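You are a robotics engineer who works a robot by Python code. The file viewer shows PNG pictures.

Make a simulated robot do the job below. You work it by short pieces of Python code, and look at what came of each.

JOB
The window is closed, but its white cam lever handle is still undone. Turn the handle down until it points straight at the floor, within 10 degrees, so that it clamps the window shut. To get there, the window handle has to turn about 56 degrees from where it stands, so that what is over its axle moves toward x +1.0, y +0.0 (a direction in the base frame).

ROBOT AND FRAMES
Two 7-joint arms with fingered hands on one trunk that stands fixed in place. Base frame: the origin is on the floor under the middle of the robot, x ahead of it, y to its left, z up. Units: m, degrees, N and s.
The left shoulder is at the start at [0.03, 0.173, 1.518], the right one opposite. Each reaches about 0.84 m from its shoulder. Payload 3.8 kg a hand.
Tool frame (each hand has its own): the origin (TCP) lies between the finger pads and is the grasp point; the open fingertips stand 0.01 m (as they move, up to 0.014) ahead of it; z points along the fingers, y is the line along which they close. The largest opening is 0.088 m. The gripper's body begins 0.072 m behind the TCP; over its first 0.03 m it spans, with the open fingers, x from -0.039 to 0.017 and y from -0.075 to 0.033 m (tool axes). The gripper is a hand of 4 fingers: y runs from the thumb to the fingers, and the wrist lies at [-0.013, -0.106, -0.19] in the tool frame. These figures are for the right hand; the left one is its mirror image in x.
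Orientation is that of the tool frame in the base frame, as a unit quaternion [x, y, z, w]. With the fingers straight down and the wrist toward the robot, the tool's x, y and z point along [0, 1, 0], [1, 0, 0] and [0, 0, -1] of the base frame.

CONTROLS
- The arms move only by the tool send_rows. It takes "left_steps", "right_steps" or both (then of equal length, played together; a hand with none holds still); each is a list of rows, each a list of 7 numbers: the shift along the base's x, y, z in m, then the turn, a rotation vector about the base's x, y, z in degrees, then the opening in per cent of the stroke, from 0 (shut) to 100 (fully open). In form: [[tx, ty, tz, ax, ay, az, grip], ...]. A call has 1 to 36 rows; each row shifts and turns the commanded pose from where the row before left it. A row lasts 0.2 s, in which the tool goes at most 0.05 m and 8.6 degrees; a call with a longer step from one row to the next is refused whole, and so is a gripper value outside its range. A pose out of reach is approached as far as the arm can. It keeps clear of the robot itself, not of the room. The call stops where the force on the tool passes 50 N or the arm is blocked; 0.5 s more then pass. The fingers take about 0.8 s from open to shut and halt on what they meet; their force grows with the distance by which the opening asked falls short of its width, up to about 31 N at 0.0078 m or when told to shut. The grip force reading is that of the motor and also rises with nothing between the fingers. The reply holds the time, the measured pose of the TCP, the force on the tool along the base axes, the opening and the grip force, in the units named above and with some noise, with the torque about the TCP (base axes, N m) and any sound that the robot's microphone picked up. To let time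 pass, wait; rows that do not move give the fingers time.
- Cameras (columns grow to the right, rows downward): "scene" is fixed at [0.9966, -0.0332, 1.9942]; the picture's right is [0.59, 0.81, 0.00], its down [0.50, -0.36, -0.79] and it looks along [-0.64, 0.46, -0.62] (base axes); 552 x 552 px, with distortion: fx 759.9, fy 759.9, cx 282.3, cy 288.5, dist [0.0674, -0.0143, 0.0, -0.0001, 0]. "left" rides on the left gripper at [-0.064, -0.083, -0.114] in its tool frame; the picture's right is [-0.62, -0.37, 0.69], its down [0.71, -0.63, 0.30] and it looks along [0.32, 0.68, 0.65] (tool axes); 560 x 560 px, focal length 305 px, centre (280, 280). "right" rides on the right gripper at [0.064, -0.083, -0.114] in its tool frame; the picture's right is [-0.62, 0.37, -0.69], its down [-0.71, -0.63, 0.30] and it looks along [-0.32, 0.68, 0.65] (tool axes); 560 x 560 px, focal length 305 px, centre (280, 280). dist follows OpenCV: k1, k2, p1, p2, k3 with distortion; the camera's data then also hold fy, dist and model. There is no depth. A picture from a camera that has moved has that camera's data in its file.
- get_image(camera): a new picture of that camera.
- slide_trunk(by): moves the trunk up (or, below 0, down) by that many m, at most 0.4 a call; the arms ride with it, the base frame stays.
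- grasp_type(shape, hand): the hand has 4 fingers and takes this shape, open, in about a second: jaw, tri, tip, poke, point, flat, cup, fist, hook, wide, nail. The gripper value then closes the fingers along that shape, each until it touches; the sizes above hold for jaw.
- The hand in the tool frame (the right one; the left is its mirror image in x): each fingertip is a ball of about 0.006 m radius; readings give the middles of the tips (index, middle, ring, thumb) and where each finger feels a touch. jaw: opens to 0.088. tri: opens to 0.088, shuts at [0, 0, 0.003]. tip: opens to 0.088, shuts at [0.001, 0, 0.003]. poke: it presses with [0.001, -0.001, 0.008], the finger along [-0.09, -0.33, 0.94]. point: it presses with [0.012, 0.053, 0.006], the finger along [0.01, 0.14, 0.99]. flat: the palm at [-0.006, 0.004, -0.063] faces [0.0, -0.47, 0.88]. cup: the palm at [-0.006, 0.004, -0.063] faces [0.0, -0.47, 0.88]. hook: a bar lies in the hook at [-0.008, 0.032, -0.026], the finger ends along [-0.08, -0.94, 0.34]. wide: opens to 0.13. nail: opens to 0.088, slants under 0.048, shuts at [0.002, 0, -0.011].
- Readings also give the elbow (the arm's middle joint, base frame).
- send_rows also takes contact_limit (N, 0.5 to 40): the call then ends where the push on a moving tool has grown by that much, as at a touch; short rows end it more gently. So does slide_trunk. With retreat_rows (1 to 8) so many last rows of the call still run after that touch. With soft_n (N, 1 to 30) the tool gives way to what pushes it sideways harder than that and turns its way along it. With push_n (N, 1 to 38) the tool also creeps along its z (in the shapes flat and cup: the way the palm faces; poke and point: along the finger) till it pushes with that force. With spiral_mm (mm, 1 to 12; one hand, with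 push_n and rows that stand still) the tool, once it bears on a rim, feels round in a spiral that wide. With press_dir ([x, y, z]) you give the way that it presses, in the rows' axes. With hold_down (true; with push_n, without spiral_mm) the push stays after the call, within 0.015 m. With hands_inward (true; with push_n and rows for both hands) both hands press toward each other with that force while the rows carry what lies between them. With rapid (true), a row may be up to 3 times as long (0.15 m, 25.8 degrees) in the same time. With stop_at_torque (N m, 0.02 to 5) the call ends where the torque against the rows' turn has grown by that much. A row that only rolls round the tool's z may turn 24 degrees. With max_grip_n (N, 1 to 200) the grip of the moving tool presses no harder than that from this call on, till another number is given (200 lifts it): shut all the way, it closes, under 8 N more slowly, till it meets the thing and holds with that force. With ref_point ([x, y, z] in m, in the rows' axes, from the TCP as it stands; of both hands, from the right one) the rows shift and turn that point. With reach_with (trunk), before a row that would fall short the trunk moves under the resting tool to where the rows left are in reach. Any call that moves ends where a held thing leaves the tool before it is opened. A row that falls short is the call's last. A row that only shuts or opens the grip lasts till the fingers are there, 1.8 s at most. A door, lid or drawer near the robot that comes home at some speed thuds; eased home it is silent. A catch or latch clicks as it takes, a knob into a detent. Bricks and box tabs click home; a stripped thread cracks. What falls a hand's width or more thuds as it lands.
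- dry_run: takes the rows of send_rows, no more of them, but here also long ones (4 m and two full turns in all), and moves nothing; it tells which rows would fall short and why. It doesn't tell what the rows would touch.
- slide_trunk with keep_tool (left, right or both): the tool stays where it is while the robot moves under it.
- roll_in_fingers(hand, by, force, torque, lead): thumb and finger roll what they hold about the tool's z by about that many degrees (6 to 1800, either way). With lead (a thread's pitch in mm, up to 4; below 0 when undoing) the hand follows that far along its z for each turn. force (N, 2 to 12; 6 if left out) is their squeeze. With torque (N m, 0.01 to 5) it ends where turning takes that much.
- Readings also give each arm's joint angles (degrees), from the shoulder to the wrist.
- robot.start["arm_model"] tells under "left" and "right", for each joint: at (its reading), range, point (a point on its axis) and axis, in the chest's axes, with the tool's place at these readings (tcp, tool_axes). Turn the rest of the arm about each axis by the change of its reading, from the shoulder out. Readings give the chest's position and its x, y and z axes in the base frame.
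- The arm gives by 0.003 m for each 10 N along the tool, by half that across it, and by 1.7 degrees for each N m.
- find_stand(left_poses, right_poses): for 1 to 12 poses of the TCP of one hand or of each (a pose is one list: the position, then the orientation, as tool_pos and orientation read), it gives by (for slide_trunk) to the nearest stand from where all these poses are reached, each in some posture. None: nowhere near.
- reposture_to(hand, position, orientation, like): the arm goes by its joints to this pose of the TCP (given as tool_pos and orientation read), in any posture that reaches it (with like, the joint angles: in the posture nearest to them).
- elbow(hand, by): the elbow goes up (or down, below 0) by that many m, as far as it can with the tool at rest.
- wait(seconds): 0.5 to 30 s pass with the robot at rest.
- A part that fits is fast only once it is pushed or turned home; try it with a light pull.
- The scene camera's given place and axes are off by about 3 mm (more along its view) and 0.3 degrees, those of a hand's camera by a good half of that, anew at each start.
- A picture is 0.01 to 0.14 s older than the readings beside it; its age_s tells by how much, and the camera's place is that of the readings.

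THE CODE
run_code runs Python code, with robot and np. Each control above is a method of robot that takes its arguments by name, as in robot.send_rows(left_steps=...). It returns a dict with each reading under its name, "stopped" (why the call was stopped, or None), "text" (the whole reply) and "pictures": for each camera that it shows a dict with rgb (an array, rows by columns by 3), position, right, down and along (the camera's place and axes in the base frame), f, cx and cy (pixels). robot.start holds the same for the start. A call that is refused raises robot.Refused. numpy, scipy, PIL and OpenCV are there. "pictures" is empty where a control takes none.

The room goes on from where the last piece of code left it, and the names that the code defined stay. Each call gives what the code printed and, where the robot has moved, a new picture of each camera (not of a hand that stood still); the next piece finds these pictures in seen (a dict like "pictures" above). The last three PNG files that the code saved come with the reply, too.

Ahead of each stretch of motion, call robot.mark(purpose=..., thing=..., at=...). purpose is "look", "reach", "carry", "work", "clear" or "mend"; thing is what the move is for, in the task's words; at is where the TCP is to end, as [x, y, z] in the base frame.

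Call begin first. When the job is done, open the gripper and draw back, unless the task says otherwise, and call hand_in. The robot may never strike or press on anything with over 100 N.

Request:
begin()

```text
The code runs in /workdir/runs/start0.
time: 0.0
left_tool_pos: [0.2787, 0.3629, 1.5802]
left_orientation: [0.707, 0.707, 0.001, 0.001]
left_contact_force: [-0.6, -0.1, -0.9]
left_ft_torque: [-0.03, 0.0, 0.0]
left_opening: 0.0876
left_finger_force: 0.0
left_shape: jaw
left_fingertips: [[-0.0052, 0.0494, 0.0017], [0.008, 0.0502, 0.0029], [0.0229, 0.0498, 0.0003], [-0.0005, -0.0499, 0.0004]]
left_joint angles: [22.8, -29.2, -7.6, 124.5, 0.8, 43.2, -38.0]
left_elbow: [-0.0861, 0.2357, 1.8127]
right_tool_pos: [0.5214, 0.0235, 1.6331]
right_orientation: [0.707, 0.707, 0.0, 0.0]
right_contact_force: [0.2, -0.1, -0.1]
right_ft_torque: [0.0, 0.01, -0.01]
right_opening: 0.0874
right_finger_force: 0.0
right_shape: jaw
right_fingertips: [[0.0051, 0.0489, 0.0024], [-0.0091, 0.0506, 0.0032], [-0.0229, 0.0492, 0.0], [0.0002, -0.0504, 0.0013]]
right_joint angles: [-42.2, 27.4, -9.6, 78.6, -37.0, 56.6, 43.7]
right_elbow: [0.1631, -0.1578, 1.8117]
trunk travel left (down, up): [-0.525, 0.065]
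chest position: [0.0001, -0.0001, 1.5183]
chest axes: [[1.0, 0.0, -0.0002], [0.0, 1.0, -0.0001], [0.0002, 0.0001, 1.0]]
at 0 s; pictures: scene, right, left
```

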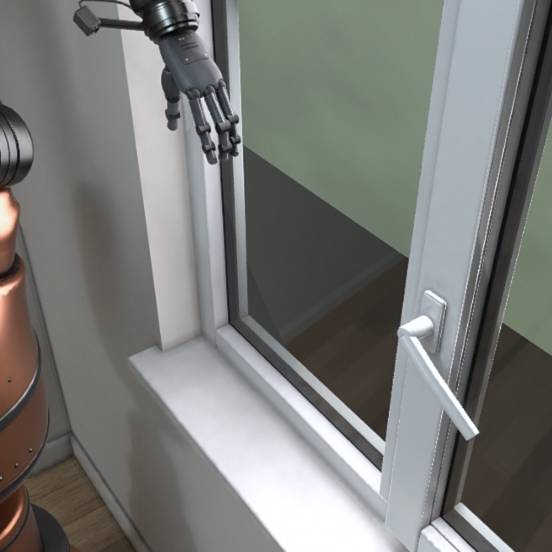

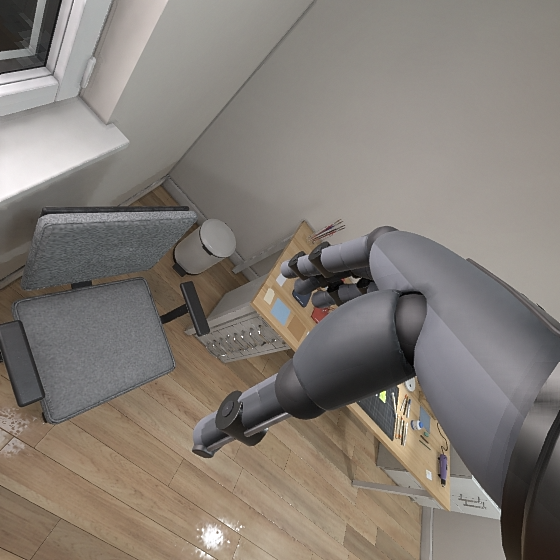

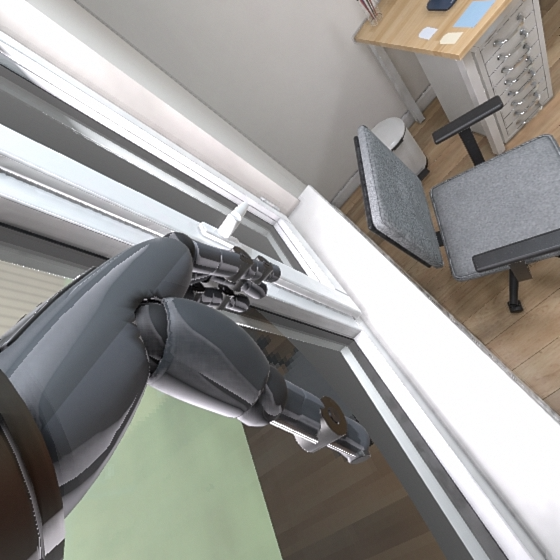

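```python
import numpy as np, cv2
from PIL import Image
S=robot.start
print(S.keys())
for k,p in S['pictures'].items():
    print(k,{a:(b if a!='rgb' else b.shape) for a,b in p.items()})
print(S['arm_model'])
def crop(p,box,s,name):
    im=Image.fromarray(p['rgb']).crop(box); im=im.resize((im.width*s,im.height*s),Image.BICUBIC); im.save(name)
crop(S['pictures']['scene'],(370,270,510,460),6,'a.png')
crop(S['pictures']['left'],(170,170,290,290),8,'b.png')
Image.fromarray(S['pictures']['scene']['rgb']).resize((1104,1104),Image.BICUBIC).save('c.png')
```

```text
dict_keys(['stopped', 'text', 'time', 'left_tool_pos', 'left_orientation', 'left_contact_force', 'left_ft_torque', 'left_opening', 'left_finger_force', 'left_shape', 'left_fingertips', 'left_joint angles', 'left_elbow', 'right_tool_pos', 'right_orientation', 'right_contact_force', 'right_ft_torque', 'right_opening', 'right_finger_force', 'right_shape', 'right_fingertips', 'right_joint angles', 'right_elbow', 'trunk travel left (down, up)', 'chest position', 'chest axes', 'pictures', 'arm_model'])
scene {'position': array([ 0.9966, -0.0332,  1.9942]), 'right': array([0.5854, 0.8107, 0.    ]), 'down': array([ 0.5001, -0.3611, -0.7871]), 'along': array([-0.6381,  0.4608, -0.6169]), 'f': 759.9, 'cx': 282.3, 'cy': 288.5, 'fy': 759.9, 'dist': array([ 0.0674, -0.0143,  0.    , -0.0001,  0.    ]), 'model': 'radial', 'age_s': 0.119, 'rgb': (552, 552, 3)}
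right {'position': array([0.4389, 0.0871, 1.7474]), 'right': array([ 0.3695, -0.6194,  0.6927]), 'down': array([-0.6293, -0.7153, -0.3039]), 'along': array([ 0.6838, -0.3237, -0.654 ]), 'f': 304.9, 'cx': 280.0, 'cy': 280.0, 'age_s': 0.125, 'rgb': (560, 560, 3)}
left {'position': array([0.1951, 0.2984, 1.6951]), 'right': array([-0.3692, -0.6198, -0.6924]), 'down': array([-0.6293,  0.7151, -0.3044]), 'along': array([ 0.6838,  0.3233, -0.654 ]), 'f': 304.9, 'cx': 280.0, 'cy': 280.0, 'age_s': 0.116, 'rgb': (560, 560, 3)}
{'left': {'at': [22.84, -29.16, -7.58, 124.54, 0.78, 43.21, -37.99], 'range': [[-129.0, 129.0], [-84.0, 118.0], [-147.0, 147.0], [2.0, 147.0], [-164.0, 164.0], [-115.0, 115.0], [-172.0, 172.0]], 'point': [[0.0298, 0.1191, -0.1483], [0.0297, 0.1733, 0.0003], [-0.0137, 0.1851, 0.0859], [-0.0886, 0.2337, 0.2962], [-0.0039, 0.2893, 0.3036], [0.1721, 0.3746, 0.2515], [0.2143, 0.3746, 0.1956]], 'axis': [[-0.0002, 0.3428, 0.9394], [-0.3881, 0.8658, -0.316], [0.4492, -0.1217, -0.8851], [-0.4908, 0.7942, -0.3583], [-0.8697, -0.4214, 0.2571], [-0.4915, 0.7882, -0.3705], [-0.602, -0.0001, 0.7985]], 'slides': [False, False, False, False, False, False, False], 'tcp': [0.2781, 0.3621, 0.0617], 'tool_axes': [[0.0001, 1.0, 0.0001], [1.0, -0.0001, 0.0003], [0.0003, 0.0001, -1.0]]}, 'right': {'at': [-42.17, 27.41, -9.6, 78.64, -36.97, 56.58, 43.75], 'range': [[-129.0, 129.0], [-84.0, 118.0], [-147.0, 147.0], [2.0, 147.0], [-164.0, 164.0], [-115.0, 115.0], [-172.0, 172.0]], 'point': [[0.0298, -0.1193, -0.1483], [0.0297, -0.1736, 0.0003], [0.0627, -0.175, 0.0912], [0.1667, -0.1572, 0.2938], [0.2507, -0.1068, 0.3211], [0.4152, 0.01, 0.3055], [0.4574, 0.01, 0.2496]], 'axis': [[0.0002, 0.343, -0.9394], [-0.6713, 0.6962, 0.2541], [0.3411, -0.0142, 0.9399], [-0.5522, 0.8062, 0.2126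], [0.813, 0.5772, -0.0768], [-0.5522, 0.7225, -0.4161], [0.6019, 0.0001, -0.7986]], 'slides': [False, False, False, False, False, False, False], 'tcp': [0.5211, 0.0226, 0.1157], 'tool_axes': [[0.0, 1.0, 0.0001], [1.0, 0.0, 0.0001], [0.0001, 0.0002, -1.0]]}}
at 0 s; pictures: a.png, b.png, c.png
```

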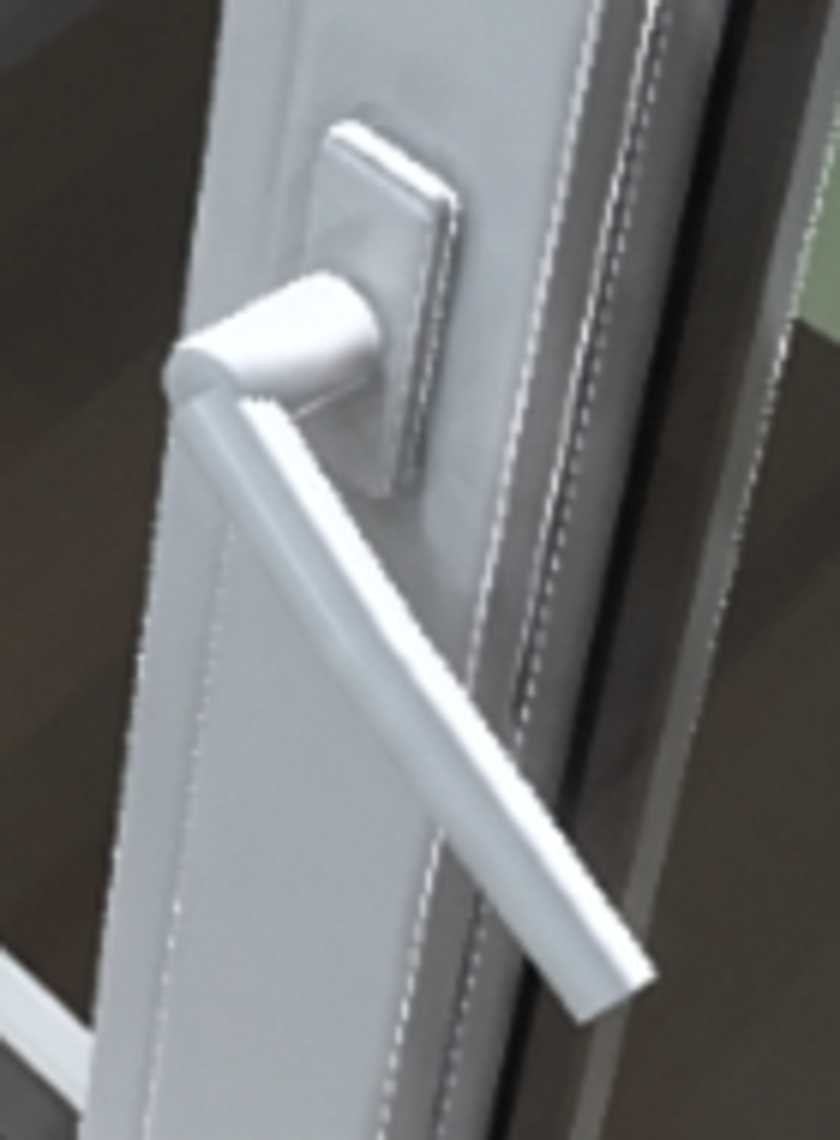

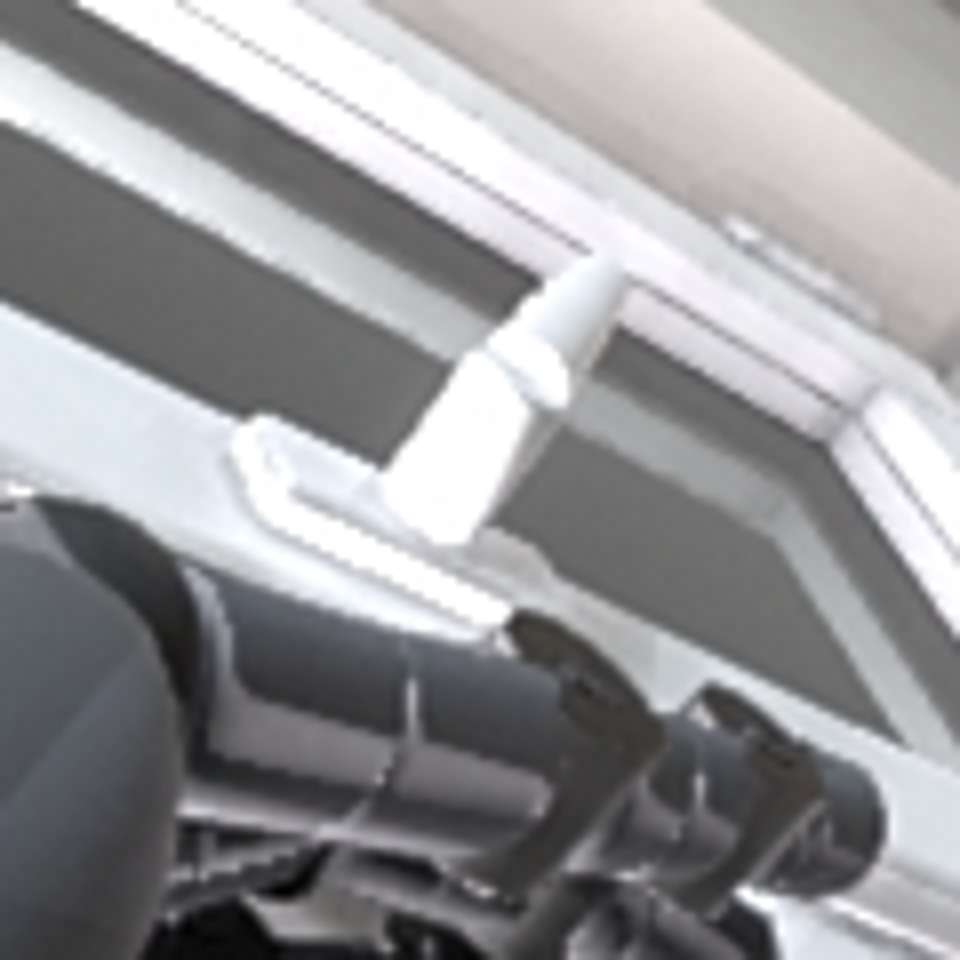

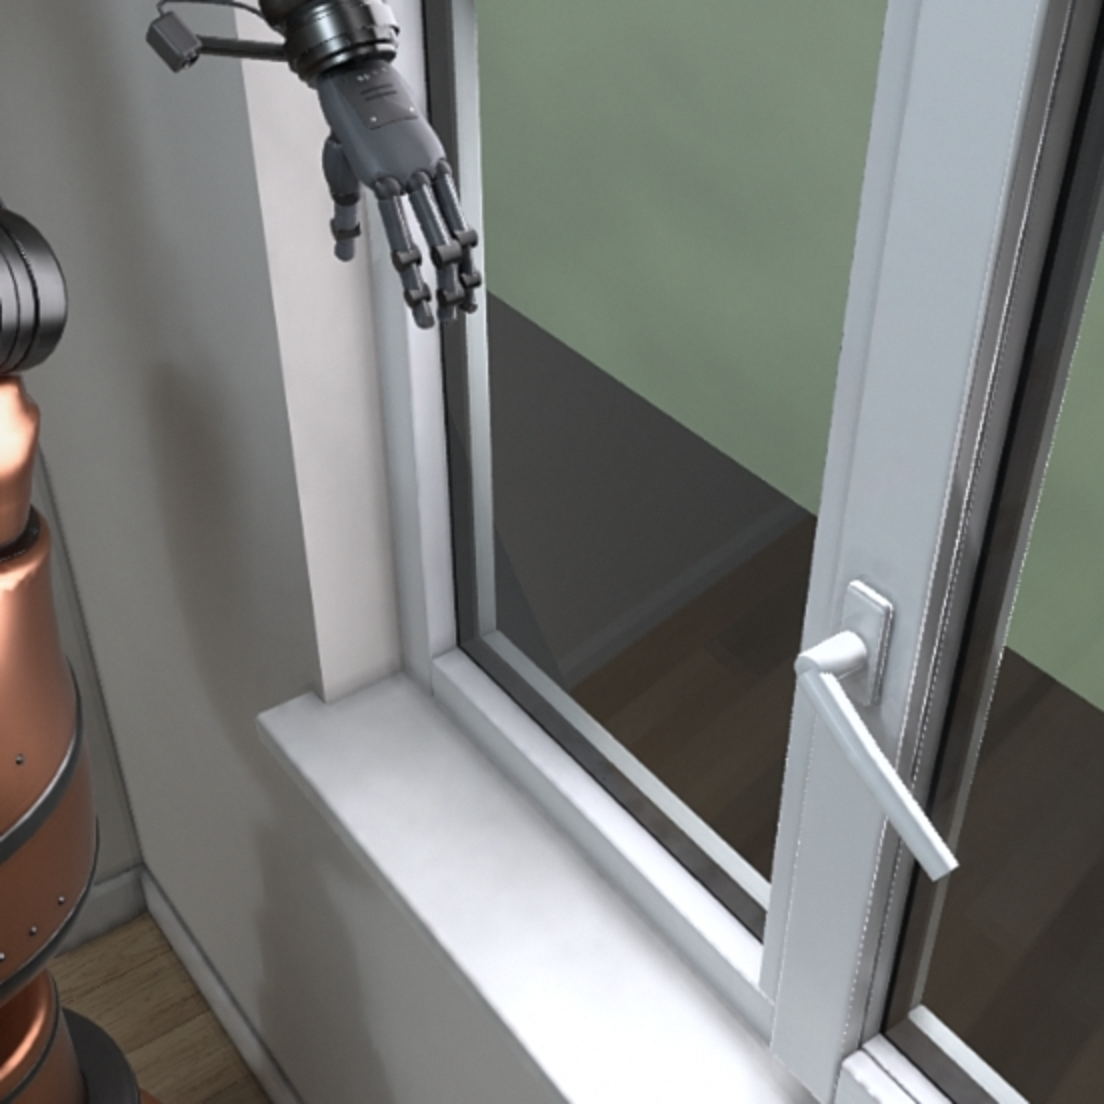

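```python
def ray(p,u,v):
    K=np.array([[p['f'],0,p['cx']],[0,p.get('fy',p['f']),p['cy']],[0,0,1]])
    d=np.array(p.get('dist',np.zeros(5)),float)
    x,y=cv2.undistortPoints(np.array([[[u,v]]],float),K,d)[0,0]
    r=x*np.array(p['right'])+y*np.array(p['down'])+np.array(p['along'])
    return np.array(p['position']),r/np.linalg.norm(r)
def tri(*rs):
    A=np.zeros((3,3));b=np.zeros(3)
    for o,d in rs:
        M=np.eye(3)-np.outer(d,d);A+=M;b+=M@o
    X=np.linalg.solve(A,b)
    return X,[np.linalg.norm(np.cross(X-o,d)) for o,d in rs]
def proj(p,X):
    X=np.atleast_2d(X)-np.array(p['position'])
    c=np.stack([X@p['right'],X@p['down'],X@p['along']],1)
    K=np.array([[p['f'],0,p['cx']],[0,p.get('fy',p['f']),p['cy']],[0,0,1]])
    d=np.array(p.get('dist',np.zeros(5)),float)
    return cv2.projectPoints(c,np.zeros(3),np.zeros(3),K,d)[0][:,0]
def onplane(r,ax,val):
    o,d=r; return o+d*(val-o[ax])/d[ax]
sc=S['pictures']['scene'];lf=S['pictures']['left'];rt=S['pictures']['right']
a=lambda x,y:(370+x/6-.5,270+y/6-.5)
b=lambda x,y:(170+x/8-.5,170+y/8-.5)
np.set_printoptions(precision=4,suppress=True)
for n,A,B in [('hubfront',(200,378),(530,368)),('tip',(618,997),(610,262)),('hubbase',(335,325),(430,510)),('plate top -x',(335,130),(262,512)),('plate top +x',(445,205),(240,430))]:
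    print(n,tri(ray(sc,*a(*A)),ray(lf,*b(*B))))
# window direction from horizontal lines
for n,pts in [('sill edge',[(258/2,718/2),(570/2,1100/2)]),('bottom rail',[(435/2,660/2),(760/2,985/2)])]:
    P=[onplane(ray(sc,*q),2,1.0) for q in pts]; d=P[1]-P[0]; print(n,P,np.degrees(np.arctan2(d[1],d[0])))
```

```text
hubfront (array([0.5894, 0.416 , 1.4727]), [np.float64(0.0013591644612890052), np.float64(0.0013591644612887311)])
tip (array([0.6964, 0.4169, 1.4124]), [np.float64(0.000871706542838408), np.float64(0.00087170654283839)])
hubbase (array([0.5902, 0.4492, 1.4703]), [np.float64(0.0030977867555460757), np.float64(0.003097786755546025)])
plate top -x (array([0.5771, 0.4578, 1.5034]), [np.float64(0.004635053917109009), np.float64(0.004635053917109218)])
plate top +x (array([0.6038, 0.4567, 1.5039]), [np.float64(0.003739579447870332), np.float64(0.0037395794478703812)])
sill edge [array([-0.0263,  0.3479,  1.    ]), array([0.4744, 0.3488, 1.    ])] 0.10265085204805836
bottom rail [array([0.0011, 0.5273, 1.    ]), array([0.4799, 0.5295, 1.    ])] 0.2617074833577077
at 0 s; pictures: none, as the robot has not moved
```

```python
from scipy.spatial.transform import Rotation as Rot, Slerp
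def Rgrasp(th):
    t=np.radians(th); y=np.array([np.cos(t),0,np.sin(t)]); z=np.array([0,1.,0]); return Rot.from_matrix(np.stack([np.cross(y,z),y,z],1))
def Lv(th):
    t=np.radians(th); return np.array([np.sin(t),0,-np.cos(t)])
def rows_from(p0,R0,poses):
    out=[]
    for p,R,g in poses:
        out.append([*map(float,p-p0),*map(float,(R*R0.inv()).as_rotvec(degrees=True)),float(g)]); p0,R0=p,R
    return out
H=np.array([0.590,0.424,1.472]); rg=0.085
p0=np.array(S['left_tool_pos']);R0=Rot.from_quat(S['left_orientation'])
pg=H+rg*Lv(56); pre=pg-np.array([0,0.065,0])
def approach(N=20):
    sl=Slerp([0,1],Rot.concatenate([R0,Rgrasp(56)]))
    c1=p0+np.array([0.12,-0.03,-0.04]); c2=pre+np.array([-0.04,-0.07,0.01])
    P=[]
    for i in range(1,N+1):
        s=i/N; s=0.35*s+0.65*(3*s*s-2*s**3)
        p=(1-s)**3*p0+3*(1-s)**2*s*c1+3*(1-s)*s*s*c2+s**3*pre
        P.append((p,sl(min(1,s*1.03)),100-35*s))
    return P
P=approach()
rows=rows_from(p0,R0,P)
print(np.array(rows))
full=P+[(pg,Rgrasp(56),65)]+[(H+rg*Lv(t),Rgrasp(t),0) for t in np.linspace(56,0,9)[1:]]+[(H+rg*Lv(0)-np.array([0,0.1,0]),Rgrasp(0),65)]
r=robot.dry_run(left_steps=rows_from(p0,R0,full)); print(r['text']); print(r.keys())
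print(robot.dry_run(left_steps=rows)['text'])
```

```text
[[ 0.0081 -0.002  -0.0028  1.8768 -0.996   1.0013 99.2226]
 [ 0.0118 -0.0029 -0.0042  2.6182 -1.3895  1.3969 98.138 ]
 [ 0.0155 -0.0036 -0.0057  3.2773 -1.7392  1.7485 96.7804]
 [ 0.0191 -0.0043 -0.0072  3.8539 -2.0453  2.0562 95.184 ]
 [ 0.0225 -0.0048 -0.0088  4.3482 -2.3076  2.3199 93.3828]
 [ 0.0255 -0.0051 -0.0103  4.7601 -2.5262  2.5396 91.411 ]
 [ 0.0279 -0.005  -0.0116  5.0896 -2.701   2.7154 89.3027]
 [ 0.0296 -0.0047 -0.0125  5.3368 -2.8322  2.8473 87.092 ]
 [ 0.0305 -0.004  -0.013   5.5015 -2.9196  2.9352 84.8131]
 [ 0.0304 -0.003  -0.0131  5.5839 -2.9634  2.9792 82.5   ]
 [ 0.0293 -0.0017 -0.0127  5.5839 -2.9634  2.9792 80.1869]
 [ 0.0274 -0.0002 -0.0119  5.5015 -2.9196  2.9352 77.908 ]
 [ 0.0247  0.0015 -0.0106  5.3368 -2.8322  2.8473 75.6973]
 [ 0.0214  0.0031 -0.0091  5.0896 -2.701   2.7154 73.589 ]
 [ 0.0178  0.0045 -0.0074  4.7601 -2.5262  2.5396 71.6172]
 [ 0.0142  0.0056 -0.0057  4.3482 -2.3076  2.3199 69.816 ]
 [ 0.0107  0.0062 -0.0041  3.8539 -2.0453  2.0562 68.2196]
 [ 0.0075  0.0063 -0.0027  3.2773 -1.7392  1.7485 66.862 ]
 [ 0.005   0.0057 -0.0016  2.0341 -1.0795  1.0852 65.7774]
 [ 0.0029  0.0045 -0.0008  0.      0.      0.     65.    ]]
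left hand would fall short: row 14, 15, 16, 17, 18, 19, 20, 21, 22, 23, 24, 25, 26, 27, 28, 29, 30 (row 14: joint 1, 2 at its end (1 is at the shoulder); short by 0.025 m and 7.0 degrees; another posture of the arm reaches the last pose; with reach_with the robot looks for a place from which the rows are in reach)
left fingertips at the last pose, as now bent (base frame): [[0.639, 0.325, 1.381], [0.64, 0.326, 1.395], [0.64, 0.323, 1.409], [0.54, 0.324, 1.386]]
dict_keys(['stopped', 'text', 'left hand would fall short', 'left fingertips at the last pose, as now bent (base frame)', 'pictures'])
left hand would fall short: row 14, 15, 16, 17, 18, 19, 20 (row 14: joint 1, 2 at its end (1 is at the shoulder); short by 0.025 m and 7.0 degrees; another posture of the arm reaches the last pose; with reach_with the robot looks for a place from which the rows are in reach)
left fingertips at the last pose, as now bent (base frame): [[0.692, 0.36, 1.462], [0.681, 0.361, 1.47], [0.669, 0.358, 1.478], [0.632, 0.359, 1.382]]
at 0 s; pictures: scene
```

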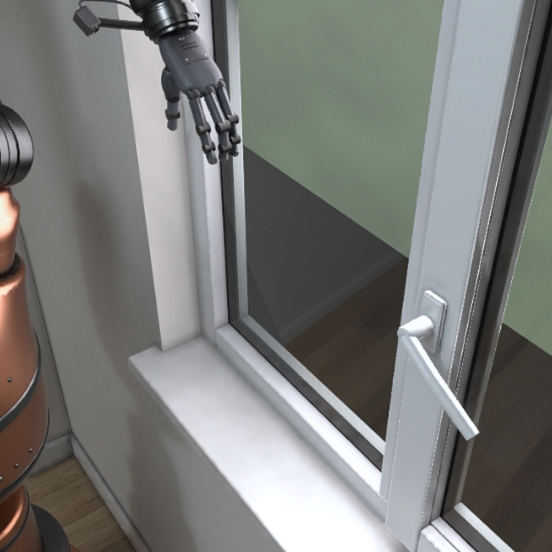

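```python
from scipy.optimize import least_squares
AM=S['arm_model']
def fk(q,hand='left',chest=np.array([0,0,1.5183])):
    m=AM[hand]; R=np.eye(3); t=np.zeros(3); pts=[]
    for i in range(7):
        ax=np.array(m['axis'][i]);ax=ax/np.linalg.norm(ax); pt=np.array(m['point'][i])
        pts.append(R@pt+t+chest)
        Ri=Rot.from_rotvec(ax*np.radians(q[i]-m['at'][i])).as_matrix()
        t=R@(pt-Ri@pt)+t; R=R@Ri
    return R@np.array(m['tcp'])+t+chest, R@np.array(m['tool_axes']).T, np.array(pts)
def ik(p,Rr,q0,hand='left',chest=np.array([0,0,1.5183]),w=0.0002):
    rg_=np.array(AM[hand]['range']); Rm=Rr.as_matrix()
    def f(q):
        P,R,_=fk(q,hand,chest); return np.r_[(P-p)*10,Rot.from_matrix(R@Rm.T).as_rotvec()*2,w*(q-q0)]
    s=least_squares(f,np.clip(q0,rg_[:,0]+2.1,rg_[:,1]-2.1),bounds=(rg_[:,0]+2,rg_[:,1]-2))
    return s.x,np.linalg.norm(s.fun[:6])
q0=np.array(AM['left']['at'])
print(fk(q0))
q=q0.copy()
for p,R,g in full:
    q,e=ik(p,R,q); print(q.round(0),round(e,3),fk(q)[2][3].round(3),fk(q)[2][5].round(3))
```

```text
(array([0.2781, 0.3621, 1.58  ]), array([[ 0.0001,  1.    ,  0.0003],
       [ 1.    , -0.0001,  0.0001],
       [ 0.0001,  0.0003, -1.    ]]), array([[ 0.0298,  0.1191,  1.37  ],
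       [ 0.0297,  0.1733,  1.5186],
       [-0.0137,  0.1851,  1.6042],
       [-0.0886,  0.2337,  1.8145],
       [-0.0039,  0.2893,  1.8219],
       [ 0.1721,  0.3746,  1.7698],
       [ 0.2143,  0.3746,  1.7139]]))
[ 24. -29.  -5. 126.  -0.  39. -36.] 0.0 [-0.086  0.231  1.816] [0.177 0.365 1.765]
[ 26. -29.  -2. 128.  -2.  34. -33.] 0.0 [-0.081  0.226  1.819] [0.184 0.351 1.758]
[ 30. -28.   4. 130.  -5.  28. -28.] 0.0 [-0.072  0.218  1.823] [0.195 0.334 1.748]
[ 38. -27.  14. 133.  -8.  20. -22.] 0.0 [-0.055  0.205  1.83 ] [0.208 0.313 1.735]
[ 53. -26.  29. 135. -11.  11. -16.] 0.0 [-0.026  0.181  1.838] [0.226 0.29  1.717]
[ 73. -29.  49. 137.  -8.   1. -12.] 0.0 [0.015 0.143 1.841] [0.247 0.266 1.696]
[ 90. -36.  67. 137.  -2.  -8.  -9.] 0.0 [0.064 0.1   1.833] [0.272 0.241 1.67 ]
[103. -46.  79. 136.   5. -15.  -5.] 0.0 [0.113 0.052 1.808] [0.3   0.217 1.642]
[111. -58.  87. 132.  12. -18.  -1.] 0.0 [0.158 0.006 1.765] [0.331 0.195 1.61 ]
[116. -71.  90. 127.  21. -18.   3.] 0.0 [ 0.195 -0.036  1.704] [0.364 0.176 1.576]
[120. -82.  92. 121.  42. -17.  -9.] 0.0 [ 0.219 -0.056  1.649] [0.397 0.16  1.541]
[125. -82. 100. 113.  73. -26. -38.] 0.0 [ 0.241 -0.042  1.639] [0.431 0.148 1.507]
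[127. -82. 104. 108.  83. -33. -48.] 0.174 [ 0.25  -0.035  1.634] [0.449 0.135 1.488]
[127. -82. 106. 106.  86. -37. -52.] 0.46 [ 0.25  -0.036  1.633] [0.455 0.124 1.483]
[127. -82. 107. 105.  87. -40. -54.] 0.722 [ 0.25  -0.036  1.632] [0.458 0.117 1.48 ]
[127. -82. 107. 105.  88. -42. -55.] 0.954 [ 0.25  -0.036  1.632] [0.459 0.114 1.479]
[127. -82. 107. 105.  88. -43. -55.] 1.151 [ 0.25  -0.036  1.632] [0.459 0.112 1.478]
[127. -82. 108. 105.  88. -44. -56.] 1.312 [ 0.25  -0.036  1.632] [0.459 0.112 1.477]
[127. -82. 107. 105.  87. -45. -56.] 1.42 [ 0.25  -0.036  1.632] [0.459 0.113 1.477]
[127. -82. 107. 105.  87. -44. -55.] 1.459 [ 0.25  -0.036  1.632] [0.459 0.115 1.479]
[127. -82. 102. 109.  82. -38. -49.] 1.766 [ 0.25  -0.034  1.635] [0.445 0.146 1.496]
[127. -82. 102. 110.  78. -36. -51.] 1.709 [ 0.25  -0.034  1.635] [0.441 0.149 1.493]
[127. -82. 102. 111.  75. -35. -54.] 1.645 [ 0.25  -0.035  1.634] [0.437 0.151 1.491]
[127. -82. 102. 112.  71. -33. -56.] 1.575 [ 0.25  -0.035  1.634] [0.433 0.154 1.489]
[127. -82. 102. 113.  68. -31. -59.] 1.5 [ 0.25  -0.035  1.634] [0.429 0.157 1.488]
[127. -82. 102. 114.  64. -29. -61.] 1.421 [ 0.25  -0.035  1.635] [0.425 0.16  1.487]
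[127. -82. 102. 115.  61. -27. -64.] 1.338 [ 0.25  -0.034  1.635] [0.421 0.163 1.487]
[127. -82. 101. 116.  57. -25. -66.] 1.252 [ 0.25  -0.034  1.635] [0.418 0.166 1.488]
[127. -82. 101. 117.  53. -23. -68.] 1.165 [ 0.25  -0.034  1.635] [0.415 0.17  1.49 ]
[127. -82. 110. 109.  77. -30. -91.] 0.606 [ 0.25  -0.038  1.63 ] [0.439 0.117 1.457]
at 0 s; pictures: none, as the robot has not moved
```

```python
rng=np.random.default_rng(0)
def allsol(p,R,hand='left',dz=0,n=40):
    rg_=np.array(AM[hand]['range']); ch=np.array([0,0,1.5183+dz]); out=[]
    for i in range(n):
        qq=rng.uniform(rg_[:,0],rg_[:,1]); qq,e=ik(p,R,qq,hand,ch,w=1e-5)
        if e<0.005: out.append(qq)
    return out
flip=Rot.from_rotvec([0,0,np.pi])
for name,F in [('A',Rot.identity()),('B',flip)]:
  for th in (56,0):
    sols=allsol(H+rg*Lv(th),Rgrasp(th)*F,n=30)
    print(name,th,len(sols))
    for s in sorted(sols,key=lambda s:s[0]):
        pts=fk(s)[2]; print('  ',s.round(0),pts[3].round(2),pts[5].round(2))
```

```text
A 56 22
   [-11.  96. -68.  51.  95. -71. -73.] [0.35 0.13 1.49] [0.59 0.23 1.34]
   [ -11.  116. -115.   51.  -32.   52.   94.] [0.33 0.11 1.41] [0.59 0.23 1.34]
   [ -6.  87. -45.  51.  72. -82. -74.] [0.35 0.16 1.51] [0.59 0.23 1.34]
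   [  -5.   86.  -42.   51. -111.   84.  106.] [0.35 0.17 1.52] [0.59 0.23 1.34]
   [   1.   82.  -27.   51. -124.   90.  102.] [0.35 0.2  1.52] [0.59 0.23 1.34]
   [  1.  82. -25.  51.  54. -90. -78.] [0.35 0.2  1.52] [0.59 0.23 1.34]
   [  3.  82. -22.  51.  51. -92. -79.] [0.35 0.2  1.52] [0.59 0.23 1.34]
   [  3.  81. -21.  51.  50. -92. -79.] [0.35 0.21 1.52] [0.59 0.23 1.34]
   [  8.  80.  -9.  51.  38. -96. -83.] [0.35 0.23 1.52] [0.59 0.23 1.34]
   [ 10.  80.  -4.  51.  34. -97. -85.] [0.35 0.24 1.52] [0.59 0.23 1.34]
   [  11.   80.   -3.   51. -147.   97.   94.] [0.35 0.24 1.52] [0.59 0.23 1.34]
   [  15.   80.    9.   51. -158.  100.   90.] [0.34 0.26 1.51] [0.59 0.23 1.34]
   [  17.   80.   12.   51. -162.  100.   88.] [0.34 0.26 1.51] [0.59 0.23 1.34]
   [  17.   80.   12.   51. -162.  100.   88.] [0.34 0.26 1.51] [0.59 0.23 1.34]
   [  29.   87.   44.   51.  -15. -101. -107.] [0.32 0.3  1.47] [0.59 0.23 1.34]
   [  34.   93.   62.   51.  -34.  -97. -115.] [0.31 0.3  1.43] [0.59 0.23 1.34]
   [ 34. 116. 115.  51.  95.  76.  53.] [0.29 0.26 1.35] [0.59 0.23 1.34]
   [ 34. 116. 115.  51.  95.  76.  53.] [0.29 0.26 1.35] [0.59 0.23 1.34]
   [ 34. 116. 115.  51.  95.  76.  53.] [0.29 0.26 1.35] [0.59 0.23 1.34]
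   [  35.  114.  110.   51.  -80.  -78. -127.] [0.29 0.27 1.36] [0.59 0.23 1.34]
   [ 36. 111. 103.  51. 106.  81.  54.] [0.3  0.28 1.36] [0.59 0.23 1.34]
   [  37.  104.   86.   51.  -58.  -89. -123.] [0.3  0.3  1.39] [0.59 0.23 1.34]
A 0 19
   [ -34.  112.  -96.   94. -107.   11.  117.] [0.3  0.   1.46] [0.48 0.23 1.4 ]
   [ -33.  116. -101.   94. -112.    7.  127.] [0.29 0.01 1.44] [0.48 0.23 1.4 ]
   [ -33.  116. -101.   94.   67.   -7.  -53.] [0.29 0.01 1.44] [0.48 0.23 1.4 ]
   [ -16.   66.  -42.   94.   56.  -61. -100.] [0.33 0.15 1.64] [0.48 0.23 1.4 ]
   [ -16.   65.  -41.   94. -124.   62.   79.] [0.33 0.15 1.64] [0.48 0.23 1.4 ]
   [  -5.   59.  -25.   94.   49.  -71. -109.] [0.32 0.21 1.65] [0.48 0.23 1.4 ]
   [  -4.   59.  -22.   94.   48.  -73. -110.] [0.32 0.22 1.65] [0.48 0.23 1.4 ]
   [  -3.   59.  -22.   94. -132.   73.   70.] [0.32 0.22 1.65] [0.48 0.23 1.4 ]
   [   6.   56.   -8.   94.   42.  -79. -117.] [0.32 0.26 1.65] [0.48 0.23 1.4 ]
   [  28.   59.   22.   94. -154.   90.   47.] [0.29 0.34 1.61] [0.48 0.23 1.4 ]
   [  54.   84.   67.   94.  -10.  -96. -170.] [0.25 0.41 1.46] [0.48 0.23 1.4 ]
   [ 56.  91.  76.  94. 162.  94.   1.] [0.24 0.4  1.42] [0.48 0.23 1.4 ]
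   [ 56.  91.  76.  94. 162.  94.   1.] [0.24 0.4  1.42] [0.48 0.23 1.4 ]
   [ 57. 116. 101.  94. 140.  81. -22.] [0.22 0.34 1.31] [0.48 0.23 1.4 ]
   [ 57. 116. 101.  94. 140.  81. -22.] [0.22 0.34 1.31] [0.48 0.23 1.4 ]
   [ 57. 116. 101.  94. 140.  81. -22.] [0.22 0.34 1.31] [0.48 0.23 1.4 ]
   [ 58. 103.  87.  94. -29. -89. 170.] [0.23 0.38 1.36] [0.48 0.23 1.4 ]
   [ 58. 103.  87.  94. -29. -89. 170.] [0.23 0.38 1.36] [0.48 0.23 1.4 ]
   [ 58. 103.  87.  94. -29. -89. 170.] [0.23 0.38 1.36] [0.48 0.23 1.4 ]
B 56 0
B 0 0
at 0 s; pictures: none, as the robot has not moved
```

```python
qpre,e=ik(pre,Rgrasp(56),np.array([-8,75,-25,55,55,-85,-78.])); print(qpre,e)
hand_pts=np.array([[-0.005,0.049,0.008],[0.023,0.05,0.008],[0,-0.05,0.008],[0.039,0.062,-0.03],[-0.064,-0.083,-0.114],[0.013,-0.106,-0.19]])
for s in np.linspace(0,1,11):
    q=q0+(qpre-q0)*s; P_,R_,pts=fk(q); hp=P_+hand_pts@R_.T
    print(q.round(0),P_.round(3),'z',R_[:,2].round(2),'maxy',hp[:,1].max().round(3),'el',pts[3].round(2),'wr',pts[5].round(2))
print(fk(np.array(AM['right']['at']),'right')[2])
```

```text
[ -5.2157  83.7298 -25.3979  52.3317  58.7195 -94.4888 -80.3308] 2.908144402403463e-05
[ 23. -29.  -8. 125.   1.  43. -38.] [0.278 0.362 1.58 ] z [ 0.  0. -1.] maxy 0.401 el [-0.09  0.23  1.81] wr [0.17 0.37 1.77]
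[ 20. -18.  -9. 117.   7.  29. -42.] [0.364 0.399 1.589] z [ 0.16  0.06 -0.99] maxy 0.438 el [-0.03  0.27  1.82] wr [0.23 0.4  1.76]
[ 17.  -7. -11. 110.  12.  16. -46.] [0.445 0.434 1.59 ] z [ 0.29  0.15 -0.95] maxy 0.473 el [0.03 0.29 1.82] wr [0.29 0.41 1.74]
[ 14.   5. -13. 103.  18.   2. -51.] [0.517 0.465 1.585] z [ 0.37  0.28 -0.89] maxy 0.501 el [0.09 0.3  1.81] wr [0.35 0.41 1.71]
[ 12.  16. -15.  96.  24. -12. -55.] [0.579 0.489 1.572] z [ 0.42  0.42 -0.81] maxy 0.52 el [0.15 0.31 1.79] wr [0.41 0.41 1.67]
[  9.  27. -16.  88.  30. -26. -59.] [0.629 0.502 1.555] z [ 0.42  0.57 -0.71] maxy 0.533 el [0.2  0.3  1.76] wr [0.46 0.39 1.63]
[  6.  39. -18.  81.  36. -39. -63.] [0.665 0.502 1.534] z [ 0.38  0.71 -0.59] maxy 0.531 el [0.25 0.29 1.72] wr [0.51 0.36 1.58]
[  3.  50. -20.  74.  41. -53. -68.] [0.687 0.487 1.511] z [ 0.31  0.84 -0.45] maxy 0.512 el [0.3  0.26 1.68] wr [0.55 0.32 1.53]
[  0.  61. -22.  67.  47. -67. -72.] [0.694 0.457 1.486] z [ 0.22  0.93 -0.3 ] maxy 0.477 el [0.33 0.23 1.63] wr [0.57 0.28 1.47]
[ -2.  72. -24.  60.  53. -81. -76.] [0.685 0.413 1.457] z [ 0.12  0.98 -0.14] maxy 0.428 el [0.35 0.2  1.58] wr [0.59 0.22 1.41]
[ -5.  84. -25.  52.  59. -94. -80.] [0.66  0.359 1.424] z [ 0.  1. -0.] maxy 0.367 el [0.35 0.16 1.53] wr [0.59 0.17 1.34]
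[[ 0.0298 -0.1193  1.37  ]
 [ 0.0297 -0.1736  1.5186]
 [ 0.0627 -0.175   1.6095]
 [ 0.1667 -0.1572  1.8121]
 [ 0.2507 -0.1068  1.8394]
 [ 0.4152  0.01    1.8238]
 [ 0.4574  0.01    1.7679]]
at 0 s; pictures: none, as the robot has not moved
```

```python
def approach(N=22,lag=1.6,c1o=(0.15,-0.015,0.0),c2o=(-0.01,-0.04,0.07),pre_=None):
    pre_=pre if pre_ is None else pre_
    sl=Slerp([0,1],Rot.concatenate([R0,Rgrasp(56)]))
    c1=p0+np.array(c1o); c2=pre_+np.array(c2o)
    P=[]
    for i in range(1,N+1):
        s=i/N; s=0.45*s+0.55*(3*s*s-2*s**3)
        p=(1-s)**3*p0+3*(1-s)**2*s*c1+3*(1-s)*s*s*c2+s**3*pre_
        P.append((p,sl(s**lag),100-35*s))
    return P
def tail(): return [(pg,Rgrasp(56),65)]+[(H+rg*Lv(t),Rgrasp(t),0) for t in np.linspace(56,0,9)[1:]]+[(H+rg*Lv(0)-np.array([0,0.1,0]),Rgrasp(0),65)]
for lag in (1.3,1.7,2.2):
    P=approach(lag=lag); rows=rows_from(p0,R0,P); A=np.array(rows)
    print('lag',lag,np.linalg.norm(A[:,:3],axis=1).max(),np.linalg.norm(A[:,3:6],axis=1).max())
    print(robot.dry_run(left_steps=rows_from(p0,R0,P+tail()))['text'])
    q=q0.copy()
    for p,R,g in (P+tail())[::2]:
        q,e=ik(p,R,q); P_,R_,pts=fk(q); hp=P_+hand_pts@R_.T
        print('  ',q.round(0),round(e,3),p.round(3),pts[3].round(2),pts[5].round(2),hp[:,1].max().round(3),'cam',hp[4].round(2))
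```

```text
lag 1.3 0.029173307667515674 6.545390368917816
left hand would fall short: row 15, 16, 17, 18, 19, 20, 21, 22, 23, 24, 25, 26, 27, 28, 29, 30, 31, 32 (row 15: joint 1, 2 at its end (1 is at the shoulder); short by 0.012 m and 3.0 degrees; another posture of the arm reaches the last pose; with reach_with the robot looks for a place from which the rows are in reach)
left fingertips at the last pose, as now bent (base frame): [[0.639, 0.325, 1.381], [0.64, 0.326, 1.395], [0.64, 0.323, 1.409], [0.54, 0.324, 1.386]]
   [ 23. -28.  -6. 124.   0.  41. -37.] 0.0 [0.29  0.362 1.58 ] [-0.08  0.24  1.82] [0.18 0.37 1.77] 0.401 cam [0.21 0.3  1.69]
   [ 26. -24.  -0. 124.  -2.  35. -31.] 0.0 [0.32  0.359 1.578] [-0.06  0.24  1.82] [0.21 0.36 1.76] 0.398 cam [0.24 0.29 1.68]
   [ 34. -20.  12. 124. -10.  26. -20.] 0.0 [0.362 0.354 1.573] [-0.03  0.23  1.83] [0.24 0.33 1.75] 0.393 cam [0.28 0.27 1.67]
   [ 65. -18.  45. 124. -22.  14.  -2.] 0.0 [0.413 0.349 1.563] [0.02 0.21 1.84] [0.28 0.3  1.73] 0.386 cam [0.33 0.25 1.64]
   [ 58.  -1.  54. 123. -98.  33.  71.] 0.001 [0.468 0.344 1.548] [0.06 0.28 1.82] [0.33 0.26 1.69] 0.377 cam [0.39 0.23 1.6 ]
   [  42.   19.   50.  118. -118.   61.   81.] 0.0 [0.522 0.34  1.529] [0.14 0.34 1.78] [0.38 0.22 1.65] 0.373 cam [0.45 0.21 1.56]
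   [  31.   35.   41.  110. -132.   81.   85.] 0.0 [0.571 0.339 1.507] [0.22 0.34 1.72] [0.44 0.19 1.59] 0.37 cam [0.51 0.2  1.5 ]
   [  22.   48.   33.   99. -143.   93.   86.] 0.0 [0.61  0.34  1.484] [0.28 0.32 1.67] [0.49 0.17 1.52] 0.367 cam [0.56 0.2  1.45]
   [  17.   59.   25.   86. -151.  100.   86.] 0.0 [0.637 0.344 1.462] [0.32 0.29 1.62] [0.53 0.16 1.46] 0.366 cam [0.61 0.21 1.4 ]
   [  14.   70.   20.   72. -156.  105.   86.] 0.0 [0.653 0.35  1.444] [0.34 0.26 1.57] [0.56 0.16 1.4 ] 0.366 cam [0.64 0.22 1.36]
   [  12.   78.   15.   58. -159.  106.   86.] 0.0 [0.659 0.356 1.429] [0.35 0.24 1.53] [0.58 0.16 1.36] 0.366 cam [0.66 0.24 1.33]
   [  17.   80.   12.   51. -162.  100.   88.] 0.0 [0.66  0.424 1.424] [0.34 0.26 1.51] [0.59 0.23 1.34] 0.432 cam [0.67 0.31 1.32]
   [  18.   74.   11.   65. -159.   99.   81.] 0.0 [0.647 0.424 1.409] [0.33 0.28 1.54] [0.56 0.23 1.35] 0.432 cam [0.63 0.31 1.31]
   [  19.   68.   10.   77. -156.   96.   73.] 0.0 [0.63  0.424 1.397] [0.33 0.29 1.57] [0.53 0.23 1.36] 0.432 cam [0.59 0.31 1.3 ]
   [  19.   62.   10.   87. -152.   92.   65.] 0.0 [0.611 0.424 1.39 ] [0.32 0.3  1.6 ] [0.5  0.23 1.38] 0.432 cam [0.55 0.31 1.31]
   [  19.   57.    9.   94. -147.   86.   54.] 0.0 [0.59  0.424 1.387] [0.3  0.31 1.63] [0.48 0.23 1.4 ] 0.432 cam [0.51 0.31 1.32]
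lag 1.7 0.029173307667515674 7.3774253046894485
every row is in reach
left fingertips at the last pose, as now bent (base frame): [[0.639, 0.325, 1.381], [0.64, 0.326, 1.395], [0.64, 0.323, 1.409], [0.54, 0.324, 1.386]]
   [ 23. -27.  -7. 124.   1.  42. -37.] 0.0 [0.29  0.362 1.58 ] [-0.08  0.24  1.82] [0.18 0.37 1.77] 0.401 cam [0.21 0.3  1.69]
   [ 24. -23.  -3. 122.  -1.  38. -33.] 0.0 [0.32  0.359 1.578] [-0.06  0.25  1.82] [0.21 0.37 1.77] 0.398 cam [0.24 0.29 1.69]
   [ 27. -18.   5. 121.  -6.  31. -25.] 0.0 [0.362 0.354 1.573] [-0.03  0.25  1.83] [0.25 0.35 1.76] 0.393 cam [0.28 0.28 1.68]
   [ 36. -11.  19. 119. -24.  23.  -4.] 0.0 [0.413 0.349 1.563] [0.01 0.26 1.83] [0.29 0.32 1.74] 0.387 cam [0.33 0.26 1.66]
   [ 33.  -1.  25. 118. -73.  25.  45.] 0.0 [0.468 0.344 1.548] [0.06 0.28 1.82] [0.34 0.29 1.71] 0.38 cam [0.38 0.24 1.62]
   [  27.   11.   27.  115. -105.   41.   75.] 0.0 [0.522 0.34  1.529] [0.12 0.31 1.8 ] [0.39 0.25 1.67] 0.373 cam [0.44 0.22 1.58]
   [  20.   25.   24.  110. -121.   61.   86.] 0.0 [0.571 0.339 1.507] [0.19 0.31 1.76] [0.43 0.21 1.61] 0.371 cam [0.5  0.2  1.53]
   [  13.   40.   19.  101. -132.   77.   91.] 0.0 [0.61  0.34  1.484] [0.26 0.29 1.72] [0.48 0.18 1.55] 0.37 cam [0.55 0.2  1.47]
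   [   9.   53.   12.   89. -139.   90.   94.] 0.0 [0.637 0.344 1.462] [0.31 0.26 1.66] [0.52 0.16 1.48] 0.368 cam [0.6  0.2  1.41]
   [   6.   66.    7.   75. -143.   98.   94.] 0.0 [0.653 0.35  1.444] [0.34 0.24 1.6 ] [0.56 0.16 1.41] 0.368 cam [0.64 0.22 1.37]
   [   6.   77.    2.   59. -146.  103.   92.] 0.0 [0.659 0.356 1.429] [0.35 0.22 1.54] [0.58 0.16 1.36] 0.367 cam [0.66 0.24 1.33]
   [  11.   80.   -1.   51. -149.   98.   94.] 0.0 [0.66  0.424 1.424] [0.35 0.24 1.52] [0.59 0.23 1.34] 0.432 cam [0.67 0.31 1.32]
   [  11.   73.   -2.   65. -148.   96.   88.] 0.0 [0.647 0.424 1.409] [0.34 0.25 1.55] [0.56 0.23 1.35] 0.432 cam [0.63 0.31 1.31]
   [  10.   67.   -3.   77. -146.   92.   81.] 0.0 [0.63  0.424 1.397] [0.34 0.26 1.58] [0.53 0.23 1.36] 0.432 cam [0.59 0.31 1.3 ]
   [  10.   62.   -4.   87. -144.   87.   72.] 0.0 [0.611 0.424 1.39 ] [0.33 0.27 1.61] [0.5  0.23 1.38] 0.432 cam [0.55 0.31 1.31]
   [   9.   56.   -5.   94. -140.   81.   62.] 0.0 [0.59  0.424 1.387] [0.31 0.27 1.64] [0.48 0.23 1.4 ] 0.432 cam [0.51 0.31 1.32]
lag 2.2 0.029173307667515674 8.404787964058432
every row is in reach
left fingertips at the last pose, as now bent (base frame): [[0.639, 0.325, 1.381], [0.64, 0.326, 1.395], [0.64, 0.323, 1.409], [0.54, 0.324, 1.386]]
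   [ 23. -27.  -7. 124.   1.  42. -37.] 0.0 [0.29  0.362 1.58 ] [-0.08  0.24  1.82] [0.18 0.37 1.77] 0.401 cam [0.21 0.3  1.69]
   [ 23. -23.  -3. 121.   0.  39. -34.] 0.0 [0.32  0.359 1.578] [-0.06  0.25  1.82] [0.21 0.37 1.77] 0.398 cam [0.24 0.29 1.69]
   [ 25. -16.   2. 119.  -3.  35. -27.] 0.0 [0.362 0.354 1.573] [-0.02  0.26  1.83] [0.25 0.36 1.76] 0.393 cam [0.28 0.29 1.68]
   [ 27.  -9.   9. 116. -15.  28. -14.] 0.0 [0.413 0.349 1.563] [0.02 0.27 1.83] [0.3  0.34 1.75] 0.388 cam [0.33 0.27 1.67]
   [ 25.  -1.  14. 113. -46.  24.  18.] 0.0 [0.468 0.344 1.548] [0.06 0.29 1.82] [0.34 0.31 1.73] 0.382 cam [0.38 0.25 1.64]
   [ 18.   9.  13. 110. -85.  29.  57.] 0.0 [0.522 0.34  1.529] [0.11 0.3  1.81] [0.39 0.28 1.69] 0.376 cam [0.44 0.23 1.6 ]
   [  13.   21.   13.  107. -111.   44.   80.] 0.0 [0.571 0.339 1.507] [0.18 0.3  1.78] [0.43 0.24 1.64] 0.371 cam [0.49 0.21 1.55]
   [   7.   34.    9.  101. -125.   63.   92.] 0.0 [0.61  0.34  1.484] [0.24 0.28 1.74] [0.47 0.2  1.58] 0.372 cam [0.54 0.2  1.49]
   [   3.   49.    4.   92. -132.   79.   97.] 0.0 [0.637 0.344 1.462] [0.29 0.25 1.69] [0.51 0.17 1.5 ] 0.371 cam [0.59 0.2  1.43]
   [   1.   63.   -2.   78. -135.   92.   98.] 0.0 [0.653 0.35  1.444] [0.33 0.22 1.62] [0.55 0.16 1.43] 0.37 cam [0.63 0.21 1.37]
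   [   1.   76.   -6.   61. -137.   99.   96.] 0.0 [0.659 0.356 1.429] [0.35 0.2  1.56] [0.58 0.16 1.37] 0.368 cam [0.66 0.23 1.33]
   [   8.   80.  -10.   51. -140.   95.   97.] 0.0 [0.66  0.424 1.424] [0.35 0.23 1.52] [0.59 0.23 1.34] 0.432 cam [0.67 0.31 1.32]
   [   6.   74.  -11.   65. -140.   93.   92.] 0.0 [0.647 0.424 1.409] [0.35 0.23 1.56] [0.56 0.23 1.35] 0.432 cam [0.63 0.31 1.31]
   [   5.   68.  -12.   77. -139.   89.   85.] 0.0 [0.63  0.424 1.397] [0.34 0.24 1.59] [0.53 0.23 1.36] 0.432 cam [0.59 0.31 1.3 ]
   [   4.   63.  -13.   87. -138.   83.   77.] 0.0 [0.611 0.424 1.39 ] [0.33 0.24 1.62] [0.5  0.23 1.38] 0.432 cam [0.55 0.31 1.31]
   [   2.   57.  -14.   94. -136.   77.   66.] 0.0 [0.59  0.424 1.387] [0.32 0.24 1.65] [0.48 0.23 1.4 ] 0.432 cam [0.51 0.31 1.32]
at 0 s; pictures: scene
```

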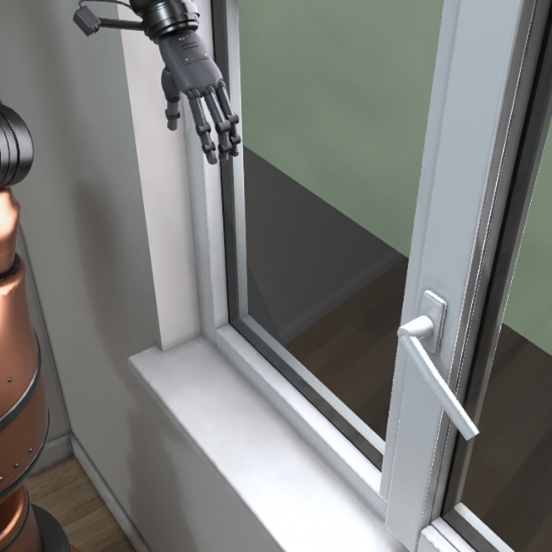

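```python
P=approach(N=23,lag=2.15); rows=rows_from(p0,R0,P)
d=robot.dry_run(left_steps=rows_from(p0,R0,P+tail())); print(d['text'])
assert 'every row is in reach' in d['text']
robot.mark(purpose='reach',thing='window handle',at=[float(v) for v in pre])
r=robot.send_rows(left_steps=rows); print(r['text'])
```

```text
every row is in reach
left fingertips at the last pose, as now bent (base frame): [[0.639, 0.325, 1.382], [0.64, 0.326, 1.396], [0.64, 0.323, 1.41], [0.54, 0.324, 1.387]]
time: 5.2
left_tool_pos: [0.6605, 0.3575, 1.424]
left_orientation: [0.207, 0.676, 0.676, -0.208]
left_contact_force: [0.4, 0.2, -0.5]
left_ft_torque: [0.0, 0.02, -0.04]
left_opening: 0.057
left_finger_force: 0.1
left_shape: jaw
left_fingertips: [[-0.0048, 0.0341, 0.0029], [0.0095, 0.0342, 0.0024], [0.0235, 0.0352, 0.0004], [0.0005, -0.0343, 0.003]]
left_joint angles: [0.3, 81.6, -12.0, 52.8, -134.1, 99.8, 95.7]
left_elbow: [0.3544, 0.1845, 1.5285]
right_tool_pos: [0.5213, 0.0233, 1.6334]
right_orientation: [0.707, 0.707, 0.0, 0.0]
right_contact_force: [-0.3, 0.2, 0.1]
right_ft_torque: [0.0, -0.02, 0.0]
right_opening: 0.0874
right_finger_force: 0.2
right_shape: jaw
right_fingertips: [[0.0051, 0.0489, 0.0024], [-0.0091, 0.0506, 0.0032], [-0.0229, 0.0492, 0.0], [0.0002, -0.0504, 0.0013]]
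right_joint angles: [-42.1, 27.4, -9.5, 78.5, -37.0, 56.7, 43.7]
right_elbow: [0.1673, -0.1587, 1.8109]
left joints allow a turn about the tool's z of: [130.0, -10.0]
trunk travel left (down, up): [-0.525, 0.065]
chest position: [0.0002, -0.0002, 1.5178]
chest axes: [[1.0, 0.0, -0.0003], [0.0, 1.0, 0.0], [0.0003, 0.0, 1.0]]
at 5 s; pictures: scene, left
```

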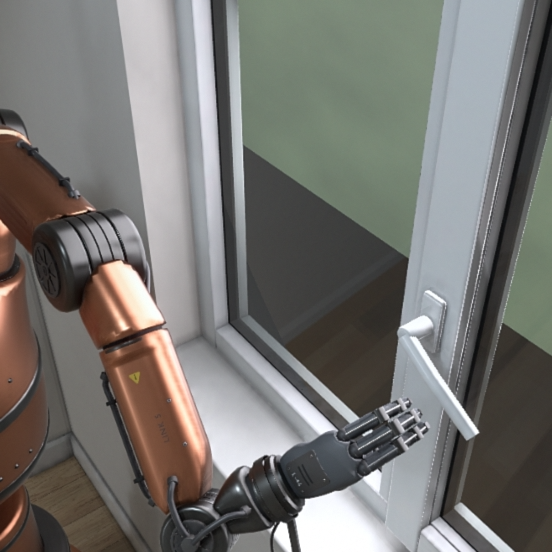

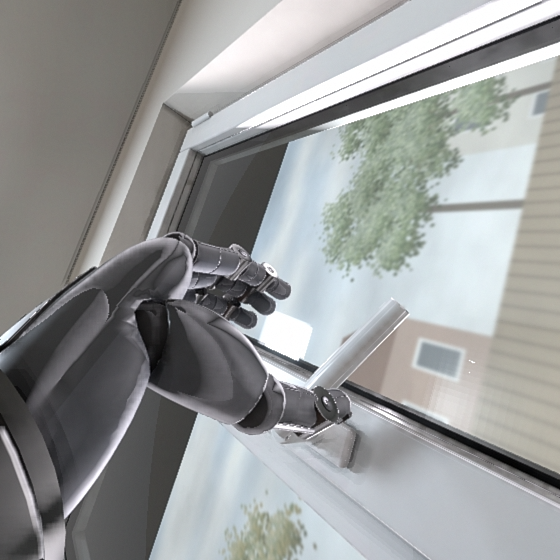

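```python
sc2=seen['scene'];lf2=seen['left']
print({k:v for k,v in lf2.items() if k!='rgb'})
crop(lf2,(260,280,430,480),6,'a.png')
def overlay(p,box,s,pts,name):
    im=np.array(Image.fromarray(p['rgb']).crop(box).resize(((box[2]-box[0])*s,(box[3]-box[1])*s),Image.BICUBIC))
    for u,v in proj(p,np.array(pts)):
        cv2.circle(im,(int((u+.5-box[0])*s),int((v+.5-box[1])*s)),3,(255,0,0),-1)
    Image.fromarray(im).save(name)
pts=[H+t*Lv(56) for t in np.arange(0,0.131,0.01)]+[H+np.array([0,t,0]) for t in (-0.008,0.01,0.02,0.03)]
overlay(lf2,(260,280,430,480),6,pts,'b.png')
overlay(sc2,(370,270,510,460),6,pts,'c.png')
```

```text
{'position': array([0.6672, 0.2435, 1.3204]), 'right': array([ 0.3065,  0.6934, -0.6521]), 'down': array([-0.9452,  0.3026, -0.1224]), 'along': array([0.1125, 0.6539, 0.7481]), 'f': 304.9, 'cx': 280.0, 'cy': 280.0, 'age_s': 0.123}
at 5 s; pictures: a.png, b.png, c.png
```

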